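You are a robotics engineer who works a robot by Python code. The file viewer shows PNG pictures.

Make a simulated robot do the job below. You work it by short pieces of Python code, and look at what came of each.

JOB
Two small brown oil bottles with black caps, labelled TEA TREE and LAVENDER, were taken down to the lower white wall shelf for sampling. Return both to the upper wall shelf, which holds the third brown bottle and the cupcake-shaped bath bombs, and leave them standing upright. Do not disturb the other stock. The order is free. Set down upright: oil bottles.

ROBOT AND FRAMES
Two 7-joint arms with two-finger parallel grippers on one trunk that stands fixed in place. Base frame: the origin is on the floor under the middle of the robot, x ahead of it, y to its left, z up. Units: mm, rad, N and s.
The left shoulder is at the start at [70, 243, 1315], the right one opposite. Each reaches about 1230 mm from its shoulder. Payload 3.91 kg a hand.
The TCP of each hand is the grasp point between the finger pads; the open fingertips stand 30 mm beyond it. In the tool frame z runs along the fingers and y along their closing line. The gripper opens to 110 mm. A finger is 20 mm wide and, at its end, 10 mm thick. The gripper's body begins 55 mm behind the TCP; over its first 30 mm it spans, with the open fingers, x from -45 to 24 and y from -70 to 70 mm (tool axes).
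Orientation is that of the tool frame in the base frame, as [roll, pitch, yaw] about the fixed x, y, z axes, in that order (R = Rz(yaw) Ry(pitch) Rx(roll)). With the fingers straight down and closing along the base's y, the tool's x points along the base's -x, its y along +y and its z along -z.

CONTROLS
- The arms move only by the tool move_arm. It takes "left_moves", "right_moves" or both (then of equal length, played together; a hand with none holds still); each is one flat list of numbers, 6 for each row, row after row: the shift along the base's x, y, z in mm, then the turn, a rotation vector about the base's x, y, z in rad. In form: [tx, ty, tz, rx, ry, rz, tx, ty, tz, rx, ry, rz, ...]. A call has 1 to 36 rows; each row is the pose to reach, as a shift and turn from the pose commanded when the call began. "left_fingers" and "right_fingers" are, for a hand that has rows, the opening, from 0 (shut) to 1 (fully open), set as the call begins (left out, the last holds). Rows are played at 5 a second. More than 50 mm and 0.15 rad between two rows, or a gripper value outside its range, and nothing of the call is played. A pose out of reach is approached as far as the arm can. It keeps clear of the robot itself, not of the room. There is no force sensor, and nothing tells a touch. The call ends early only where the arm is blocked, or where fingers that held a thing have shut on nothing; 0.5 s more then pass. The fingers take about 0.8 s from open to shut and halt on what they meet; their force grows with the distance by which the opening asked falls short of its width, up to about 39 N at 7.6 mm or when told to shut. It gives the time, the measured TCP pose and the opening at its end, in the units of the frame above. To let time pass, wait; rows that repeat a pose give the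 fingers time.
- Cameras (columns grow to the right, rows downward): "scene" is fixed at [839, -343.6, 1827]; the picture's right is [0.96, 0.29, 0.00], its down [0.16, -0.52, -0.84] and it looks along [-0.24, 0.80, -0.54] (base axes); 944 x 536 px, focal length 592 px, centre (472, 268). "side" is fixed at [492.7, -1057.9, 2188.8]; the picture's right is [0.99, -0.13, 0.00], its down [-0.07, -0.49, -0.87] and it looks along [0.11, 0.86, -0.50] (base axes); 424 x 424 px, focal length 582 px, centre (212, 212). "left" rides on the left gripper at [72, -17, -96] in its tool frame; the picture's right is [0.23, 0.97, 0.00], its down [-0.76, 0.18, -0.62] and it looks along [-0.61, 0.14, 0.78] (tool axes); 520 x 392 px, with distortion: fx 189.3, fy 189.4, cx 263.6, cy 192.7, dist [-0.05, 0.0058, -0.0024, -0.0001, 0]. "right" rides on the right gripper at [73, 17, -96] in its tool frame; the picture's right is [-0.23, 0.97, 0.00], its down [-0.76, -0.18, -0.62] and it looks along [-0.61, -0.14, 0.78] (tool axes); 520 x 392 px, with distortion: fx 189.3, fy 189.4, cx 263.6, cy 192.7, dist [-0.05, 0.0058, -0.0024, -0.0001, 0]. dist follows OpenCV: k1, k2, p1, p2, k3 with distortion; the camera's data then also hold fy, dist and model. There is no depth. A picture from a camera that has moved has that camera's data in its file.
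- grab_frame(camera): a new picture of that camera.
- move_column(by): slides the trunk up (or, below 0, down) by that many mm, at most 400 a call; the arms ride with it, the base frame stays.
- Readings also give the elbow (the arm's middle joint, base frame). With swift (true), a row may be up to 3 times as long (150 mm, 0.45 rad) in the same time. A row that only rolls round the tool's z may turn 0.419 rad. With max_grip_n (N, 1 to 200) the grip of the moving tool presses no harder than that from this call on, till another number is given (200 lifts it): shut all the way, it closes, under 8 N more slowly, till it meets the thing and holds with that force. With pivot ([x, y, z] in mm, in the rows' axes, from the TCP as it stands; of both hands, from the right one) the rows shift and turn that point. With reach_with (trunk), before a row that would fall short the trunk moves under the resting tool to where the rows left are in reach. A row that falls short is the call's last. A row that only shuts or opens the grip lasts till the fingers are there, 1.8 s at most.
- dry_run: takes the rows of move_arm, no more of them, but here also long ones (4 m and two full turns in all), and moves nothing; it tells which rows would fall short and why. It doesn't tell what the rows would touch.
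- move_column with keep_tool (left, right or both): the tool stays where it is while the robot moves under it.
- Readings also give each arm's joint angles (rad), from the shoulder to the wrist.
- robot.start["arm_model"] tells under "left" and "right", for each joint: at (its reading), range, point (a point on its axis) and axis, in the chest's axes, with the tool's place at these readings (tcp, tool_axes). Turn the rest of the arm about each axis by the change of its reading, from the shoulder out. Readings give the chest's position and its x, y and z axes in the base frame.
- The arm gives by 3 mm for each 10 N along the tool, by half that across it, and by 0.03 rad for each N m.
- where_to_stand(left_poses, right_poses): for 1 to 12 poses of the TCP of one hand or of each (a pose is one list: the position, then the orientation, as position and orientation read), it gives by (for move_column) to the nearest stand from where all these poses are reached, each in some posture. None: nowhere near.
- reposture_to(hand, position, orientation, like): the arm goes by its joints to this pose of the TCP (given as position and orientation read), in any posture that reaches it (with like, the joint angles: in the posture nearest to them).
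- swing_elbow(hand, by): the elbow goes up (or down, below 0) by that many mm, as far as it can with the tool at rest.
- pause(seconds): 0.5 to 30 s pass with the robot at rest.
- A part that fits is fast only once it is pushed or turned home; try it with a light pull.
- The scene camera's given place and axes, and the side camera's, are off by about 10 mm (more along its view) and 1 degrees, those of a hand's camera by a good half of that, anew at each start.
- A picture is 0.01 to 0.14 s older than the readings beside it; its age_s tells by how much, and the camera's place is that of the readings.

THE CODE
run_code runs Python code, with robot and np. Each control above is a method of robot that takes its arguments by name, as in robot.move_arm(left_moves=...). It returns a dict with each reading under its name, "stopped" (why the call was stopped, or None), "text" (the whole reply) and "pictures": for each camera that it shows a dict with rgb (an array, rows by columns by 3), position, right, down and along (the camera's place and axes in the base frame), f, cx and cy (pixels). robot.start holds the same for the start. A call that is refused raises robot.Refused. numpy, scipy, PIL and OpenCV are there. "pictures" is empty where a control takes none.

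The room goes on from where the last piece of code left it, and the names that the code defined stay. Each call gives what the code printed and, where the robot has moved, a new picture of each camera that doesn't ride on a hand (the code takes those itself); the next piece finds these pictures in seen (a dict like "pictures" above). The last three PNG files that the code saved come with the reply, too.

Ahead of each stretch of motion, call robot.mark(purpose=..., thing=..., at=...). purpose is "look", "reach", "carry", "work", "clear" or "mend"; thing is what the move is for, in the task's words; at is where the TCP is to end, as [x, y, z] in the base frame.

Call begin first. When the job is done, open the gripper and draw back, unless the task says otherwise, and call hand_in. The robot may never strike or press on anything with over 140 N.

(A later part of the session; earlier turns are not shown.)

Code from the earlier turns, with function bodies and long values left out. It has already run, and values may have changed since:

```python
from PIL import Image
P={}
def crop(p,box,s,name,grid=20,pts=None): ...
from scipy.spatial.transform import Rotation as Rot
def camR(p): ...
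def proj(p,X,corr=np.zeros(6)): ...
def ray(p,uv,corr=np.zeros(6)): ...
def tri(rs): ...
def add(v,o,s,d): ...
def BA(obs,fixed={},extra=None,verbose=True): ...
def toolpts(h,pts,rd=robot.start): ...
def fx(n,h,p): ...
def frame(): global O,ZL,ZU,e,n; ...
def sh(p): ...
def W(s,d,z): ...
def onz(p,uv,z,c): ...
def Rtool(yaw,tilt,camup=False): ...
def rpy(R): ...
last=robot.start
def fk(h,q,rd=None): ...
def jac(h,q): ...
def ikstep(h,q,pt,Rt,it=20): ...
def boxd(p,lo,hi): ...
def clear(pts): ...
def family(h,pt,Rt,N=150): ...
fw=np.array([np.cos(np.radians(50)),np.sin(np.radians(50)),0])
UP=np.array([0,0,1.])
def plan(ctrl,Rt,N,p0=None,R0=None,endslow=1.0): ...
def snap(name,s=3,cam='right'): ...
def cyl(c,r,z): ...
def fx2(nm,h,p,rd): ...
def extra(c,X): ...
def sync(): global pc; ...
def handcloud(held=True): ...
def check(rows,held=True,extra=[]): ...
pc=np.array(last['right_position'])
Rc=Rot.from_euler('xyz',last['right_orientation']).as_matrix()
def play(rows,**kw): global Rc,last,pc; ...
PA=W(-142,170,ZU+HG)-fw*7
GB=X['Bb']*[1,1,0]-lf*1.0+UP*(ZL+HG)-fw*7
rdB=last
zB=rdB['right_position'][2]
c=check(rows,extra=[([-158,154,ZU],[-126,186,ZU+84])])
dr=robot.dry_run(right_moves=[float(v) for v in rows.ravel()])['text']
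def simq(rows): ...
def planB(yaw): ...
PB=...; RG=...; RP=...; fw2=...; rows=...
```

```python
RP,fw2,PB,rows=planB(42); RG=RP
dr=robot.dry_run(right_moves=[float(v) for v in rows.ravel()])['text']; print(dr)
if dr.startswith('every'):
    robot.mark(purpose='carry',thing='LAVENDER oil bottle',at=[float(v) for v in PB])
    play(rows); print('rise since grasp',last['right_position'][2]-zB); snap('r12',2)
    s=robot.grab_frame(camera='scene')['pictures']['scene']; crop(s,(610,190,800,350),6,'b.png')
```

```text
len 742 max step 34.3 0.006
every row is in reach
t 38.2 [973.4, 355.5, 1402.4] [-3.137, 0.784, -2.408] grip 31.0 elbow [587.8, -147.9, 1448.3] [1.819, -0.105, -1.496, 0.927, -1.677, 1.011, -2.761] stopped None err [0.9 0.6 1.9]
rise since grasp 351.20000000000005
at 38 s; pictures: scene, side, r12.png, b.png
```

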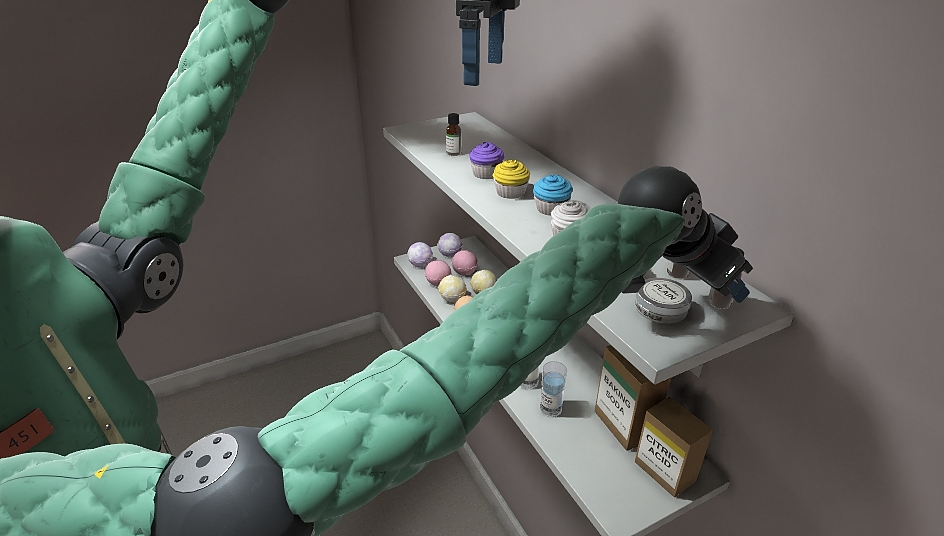

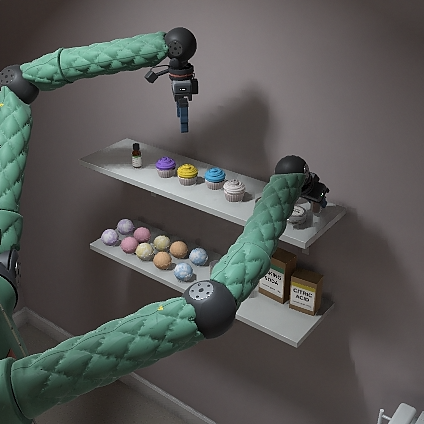

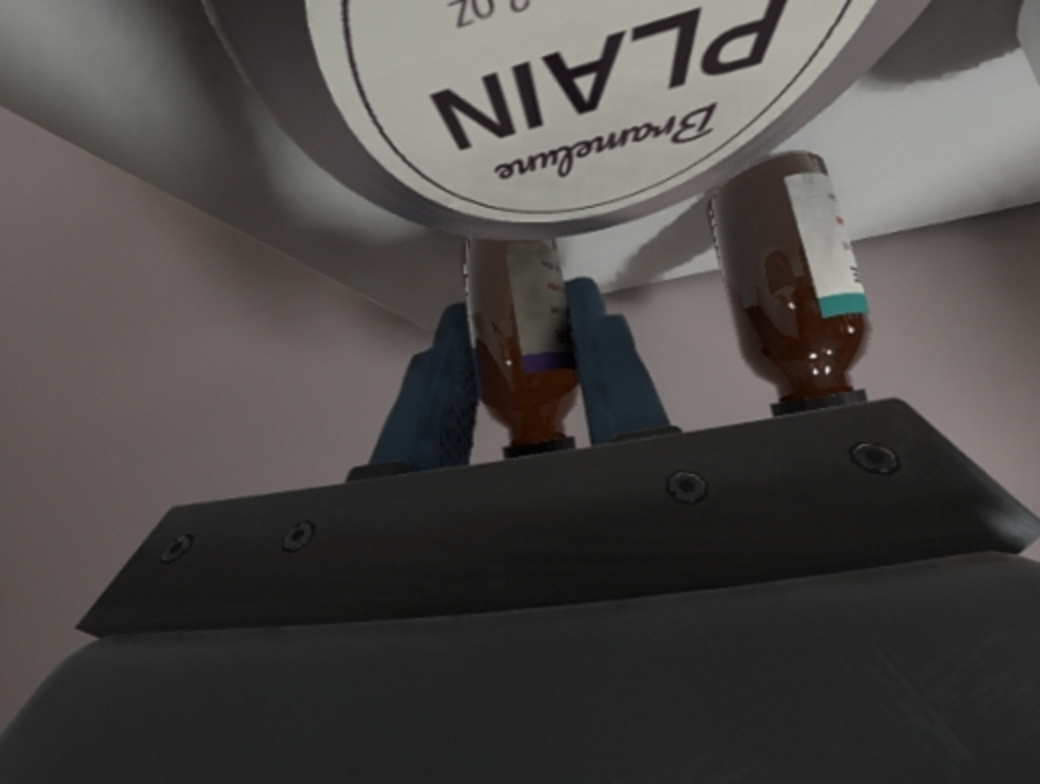

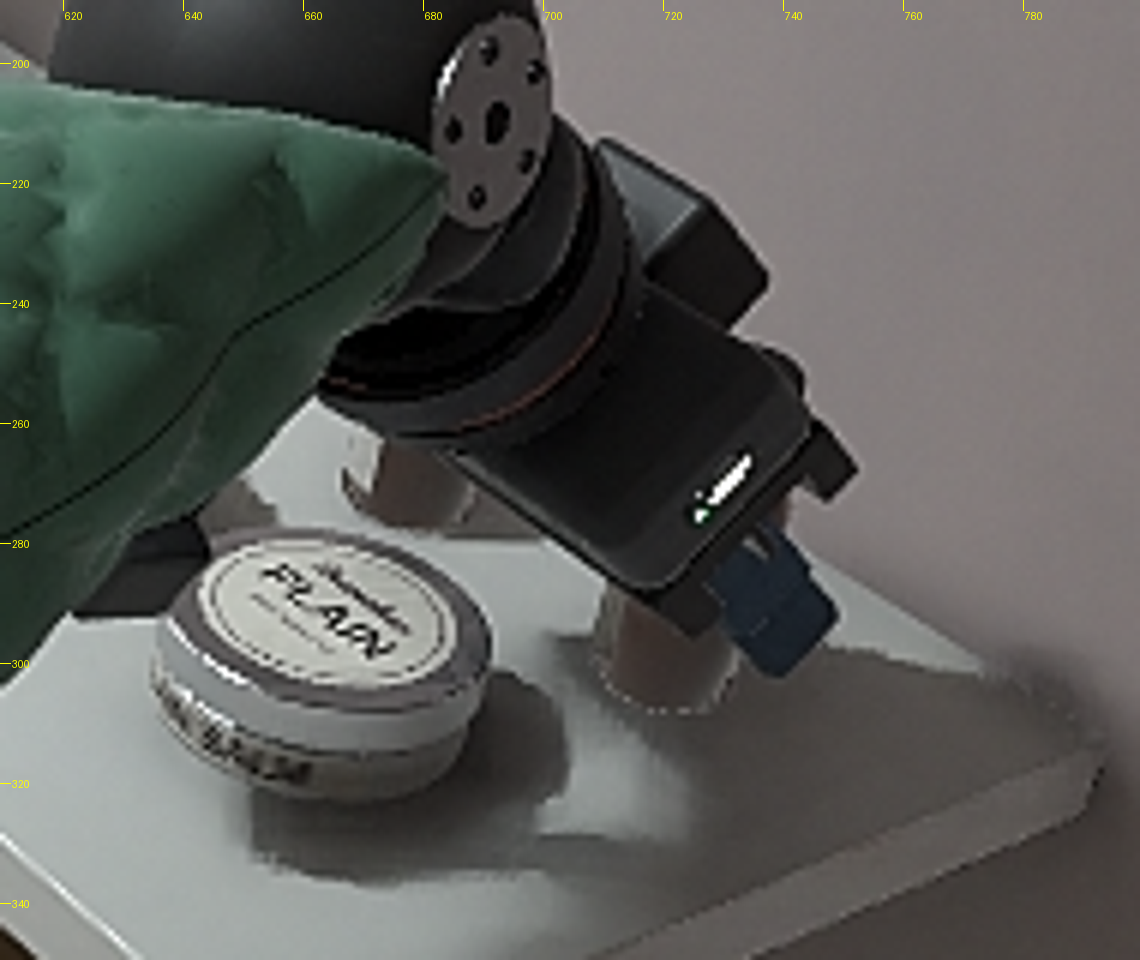

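```python
END=PB-fw2*270+UP*125
robot.mark(purpose='clear',thing='LAVENDER oil bottle',at=[float(v) for v in END])
rows=plan([PB+UP*100-fw2*35,END],RP,11)
c=check(rows,held=False,extra=[([-158,154,ZU],[-126,186,ZU+84])])
dr=robot.dry_run(right_moves=[float(v) for v in rows.ravel()])['text']; print(dr)
play(np.zeros((1,6)),right_fingers=0.55)
if dr.startswith('every') and last['right_grip_width']>55:
    play(rows)
snap('r13',2)
s=robot.grab_frame(camera='scene')['pictures']['scene']
a=Image.fromarray(np.hstack([P['scene']['rgb'][90:536,370:810],s['rgb'][90:536,370:810]])); a.resize((a.width*2,a.height*2),Image.BICUBIC).save('cmp.png')
```

```text
len 312 max step 36.1 0.0
[[ 16  30  54  76  94 107 118 126 139 153 163]
 [ 21  31  35  46  64  77  91 112 137 159 172]
 [ 18  18  18  25  56  91 126 161 194 221 237]]
every row is in reach
t 39.3 [973.0, 356.2, 1400.7] [-3.137, 0.782, -2.408] grip 60.8 elbow [587.8, -147.9, 1448.3] [1.817, -0.105, -1.496, 0.927, -1.677, 1.011, -2.761] stopped None err [0.5 1.3 0.2]
t 42.5 [773.3, 173.4, 1525.8] [-3.137, 0.784, -2.408] grip 60.8 elbow [542.4, -388.9, 1532.6] [1.997, 0.34, -1.428, 1.655, -1.632, 1.185, -2.438] stopped None err [ 1.4 -0.8  0.3]
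at 43 s; pictures: scene, side, r13.png, cmp.png
```

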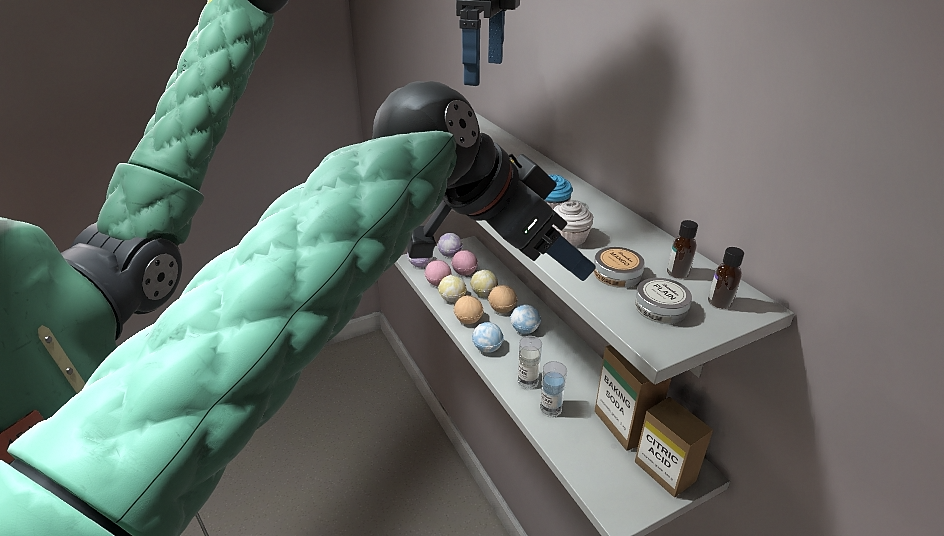

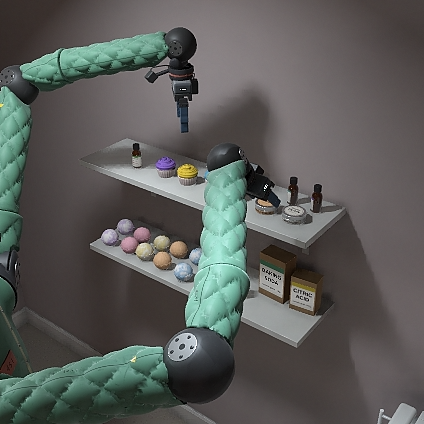

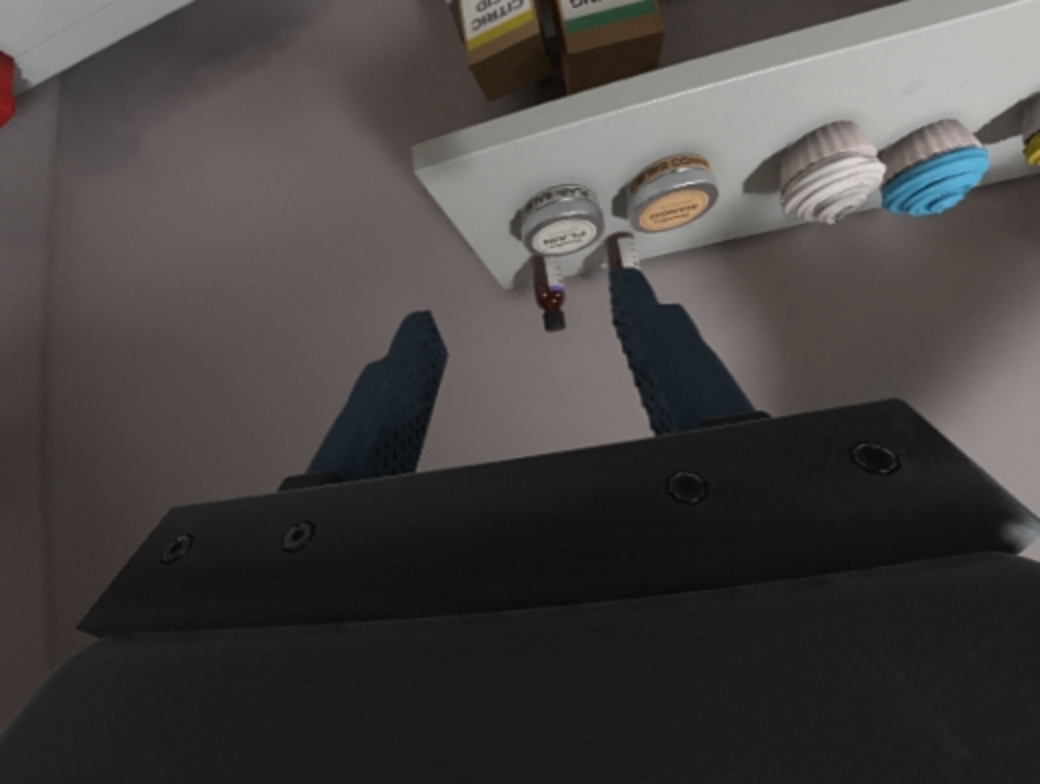

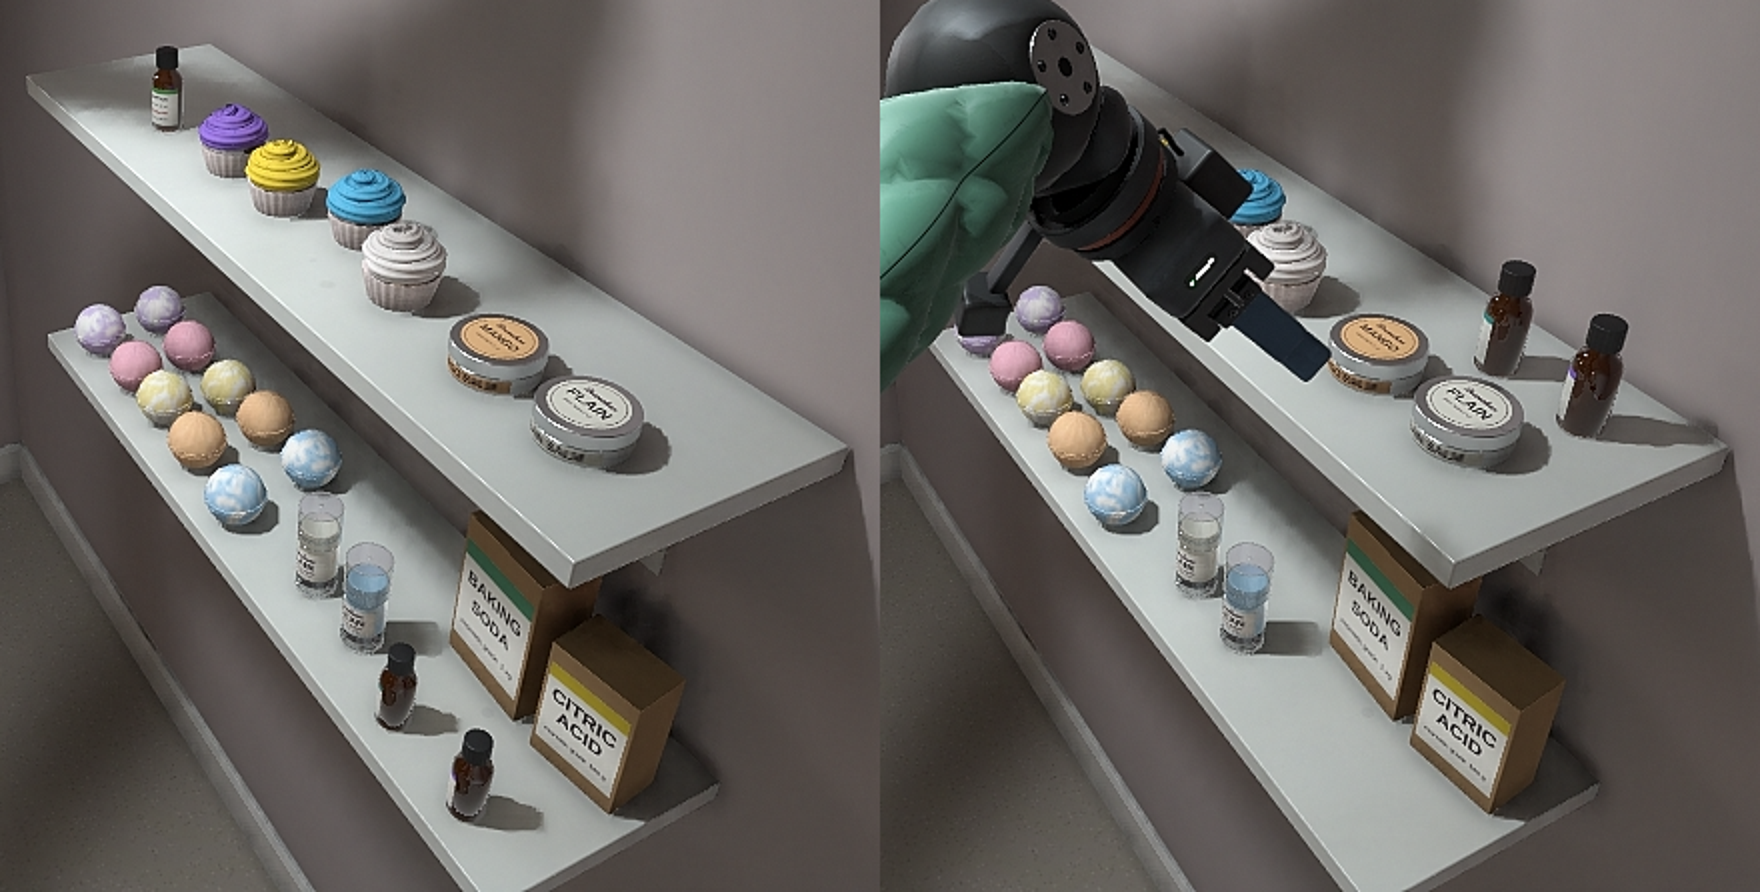

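Request:
hand_in()

```text
Handed in.
```

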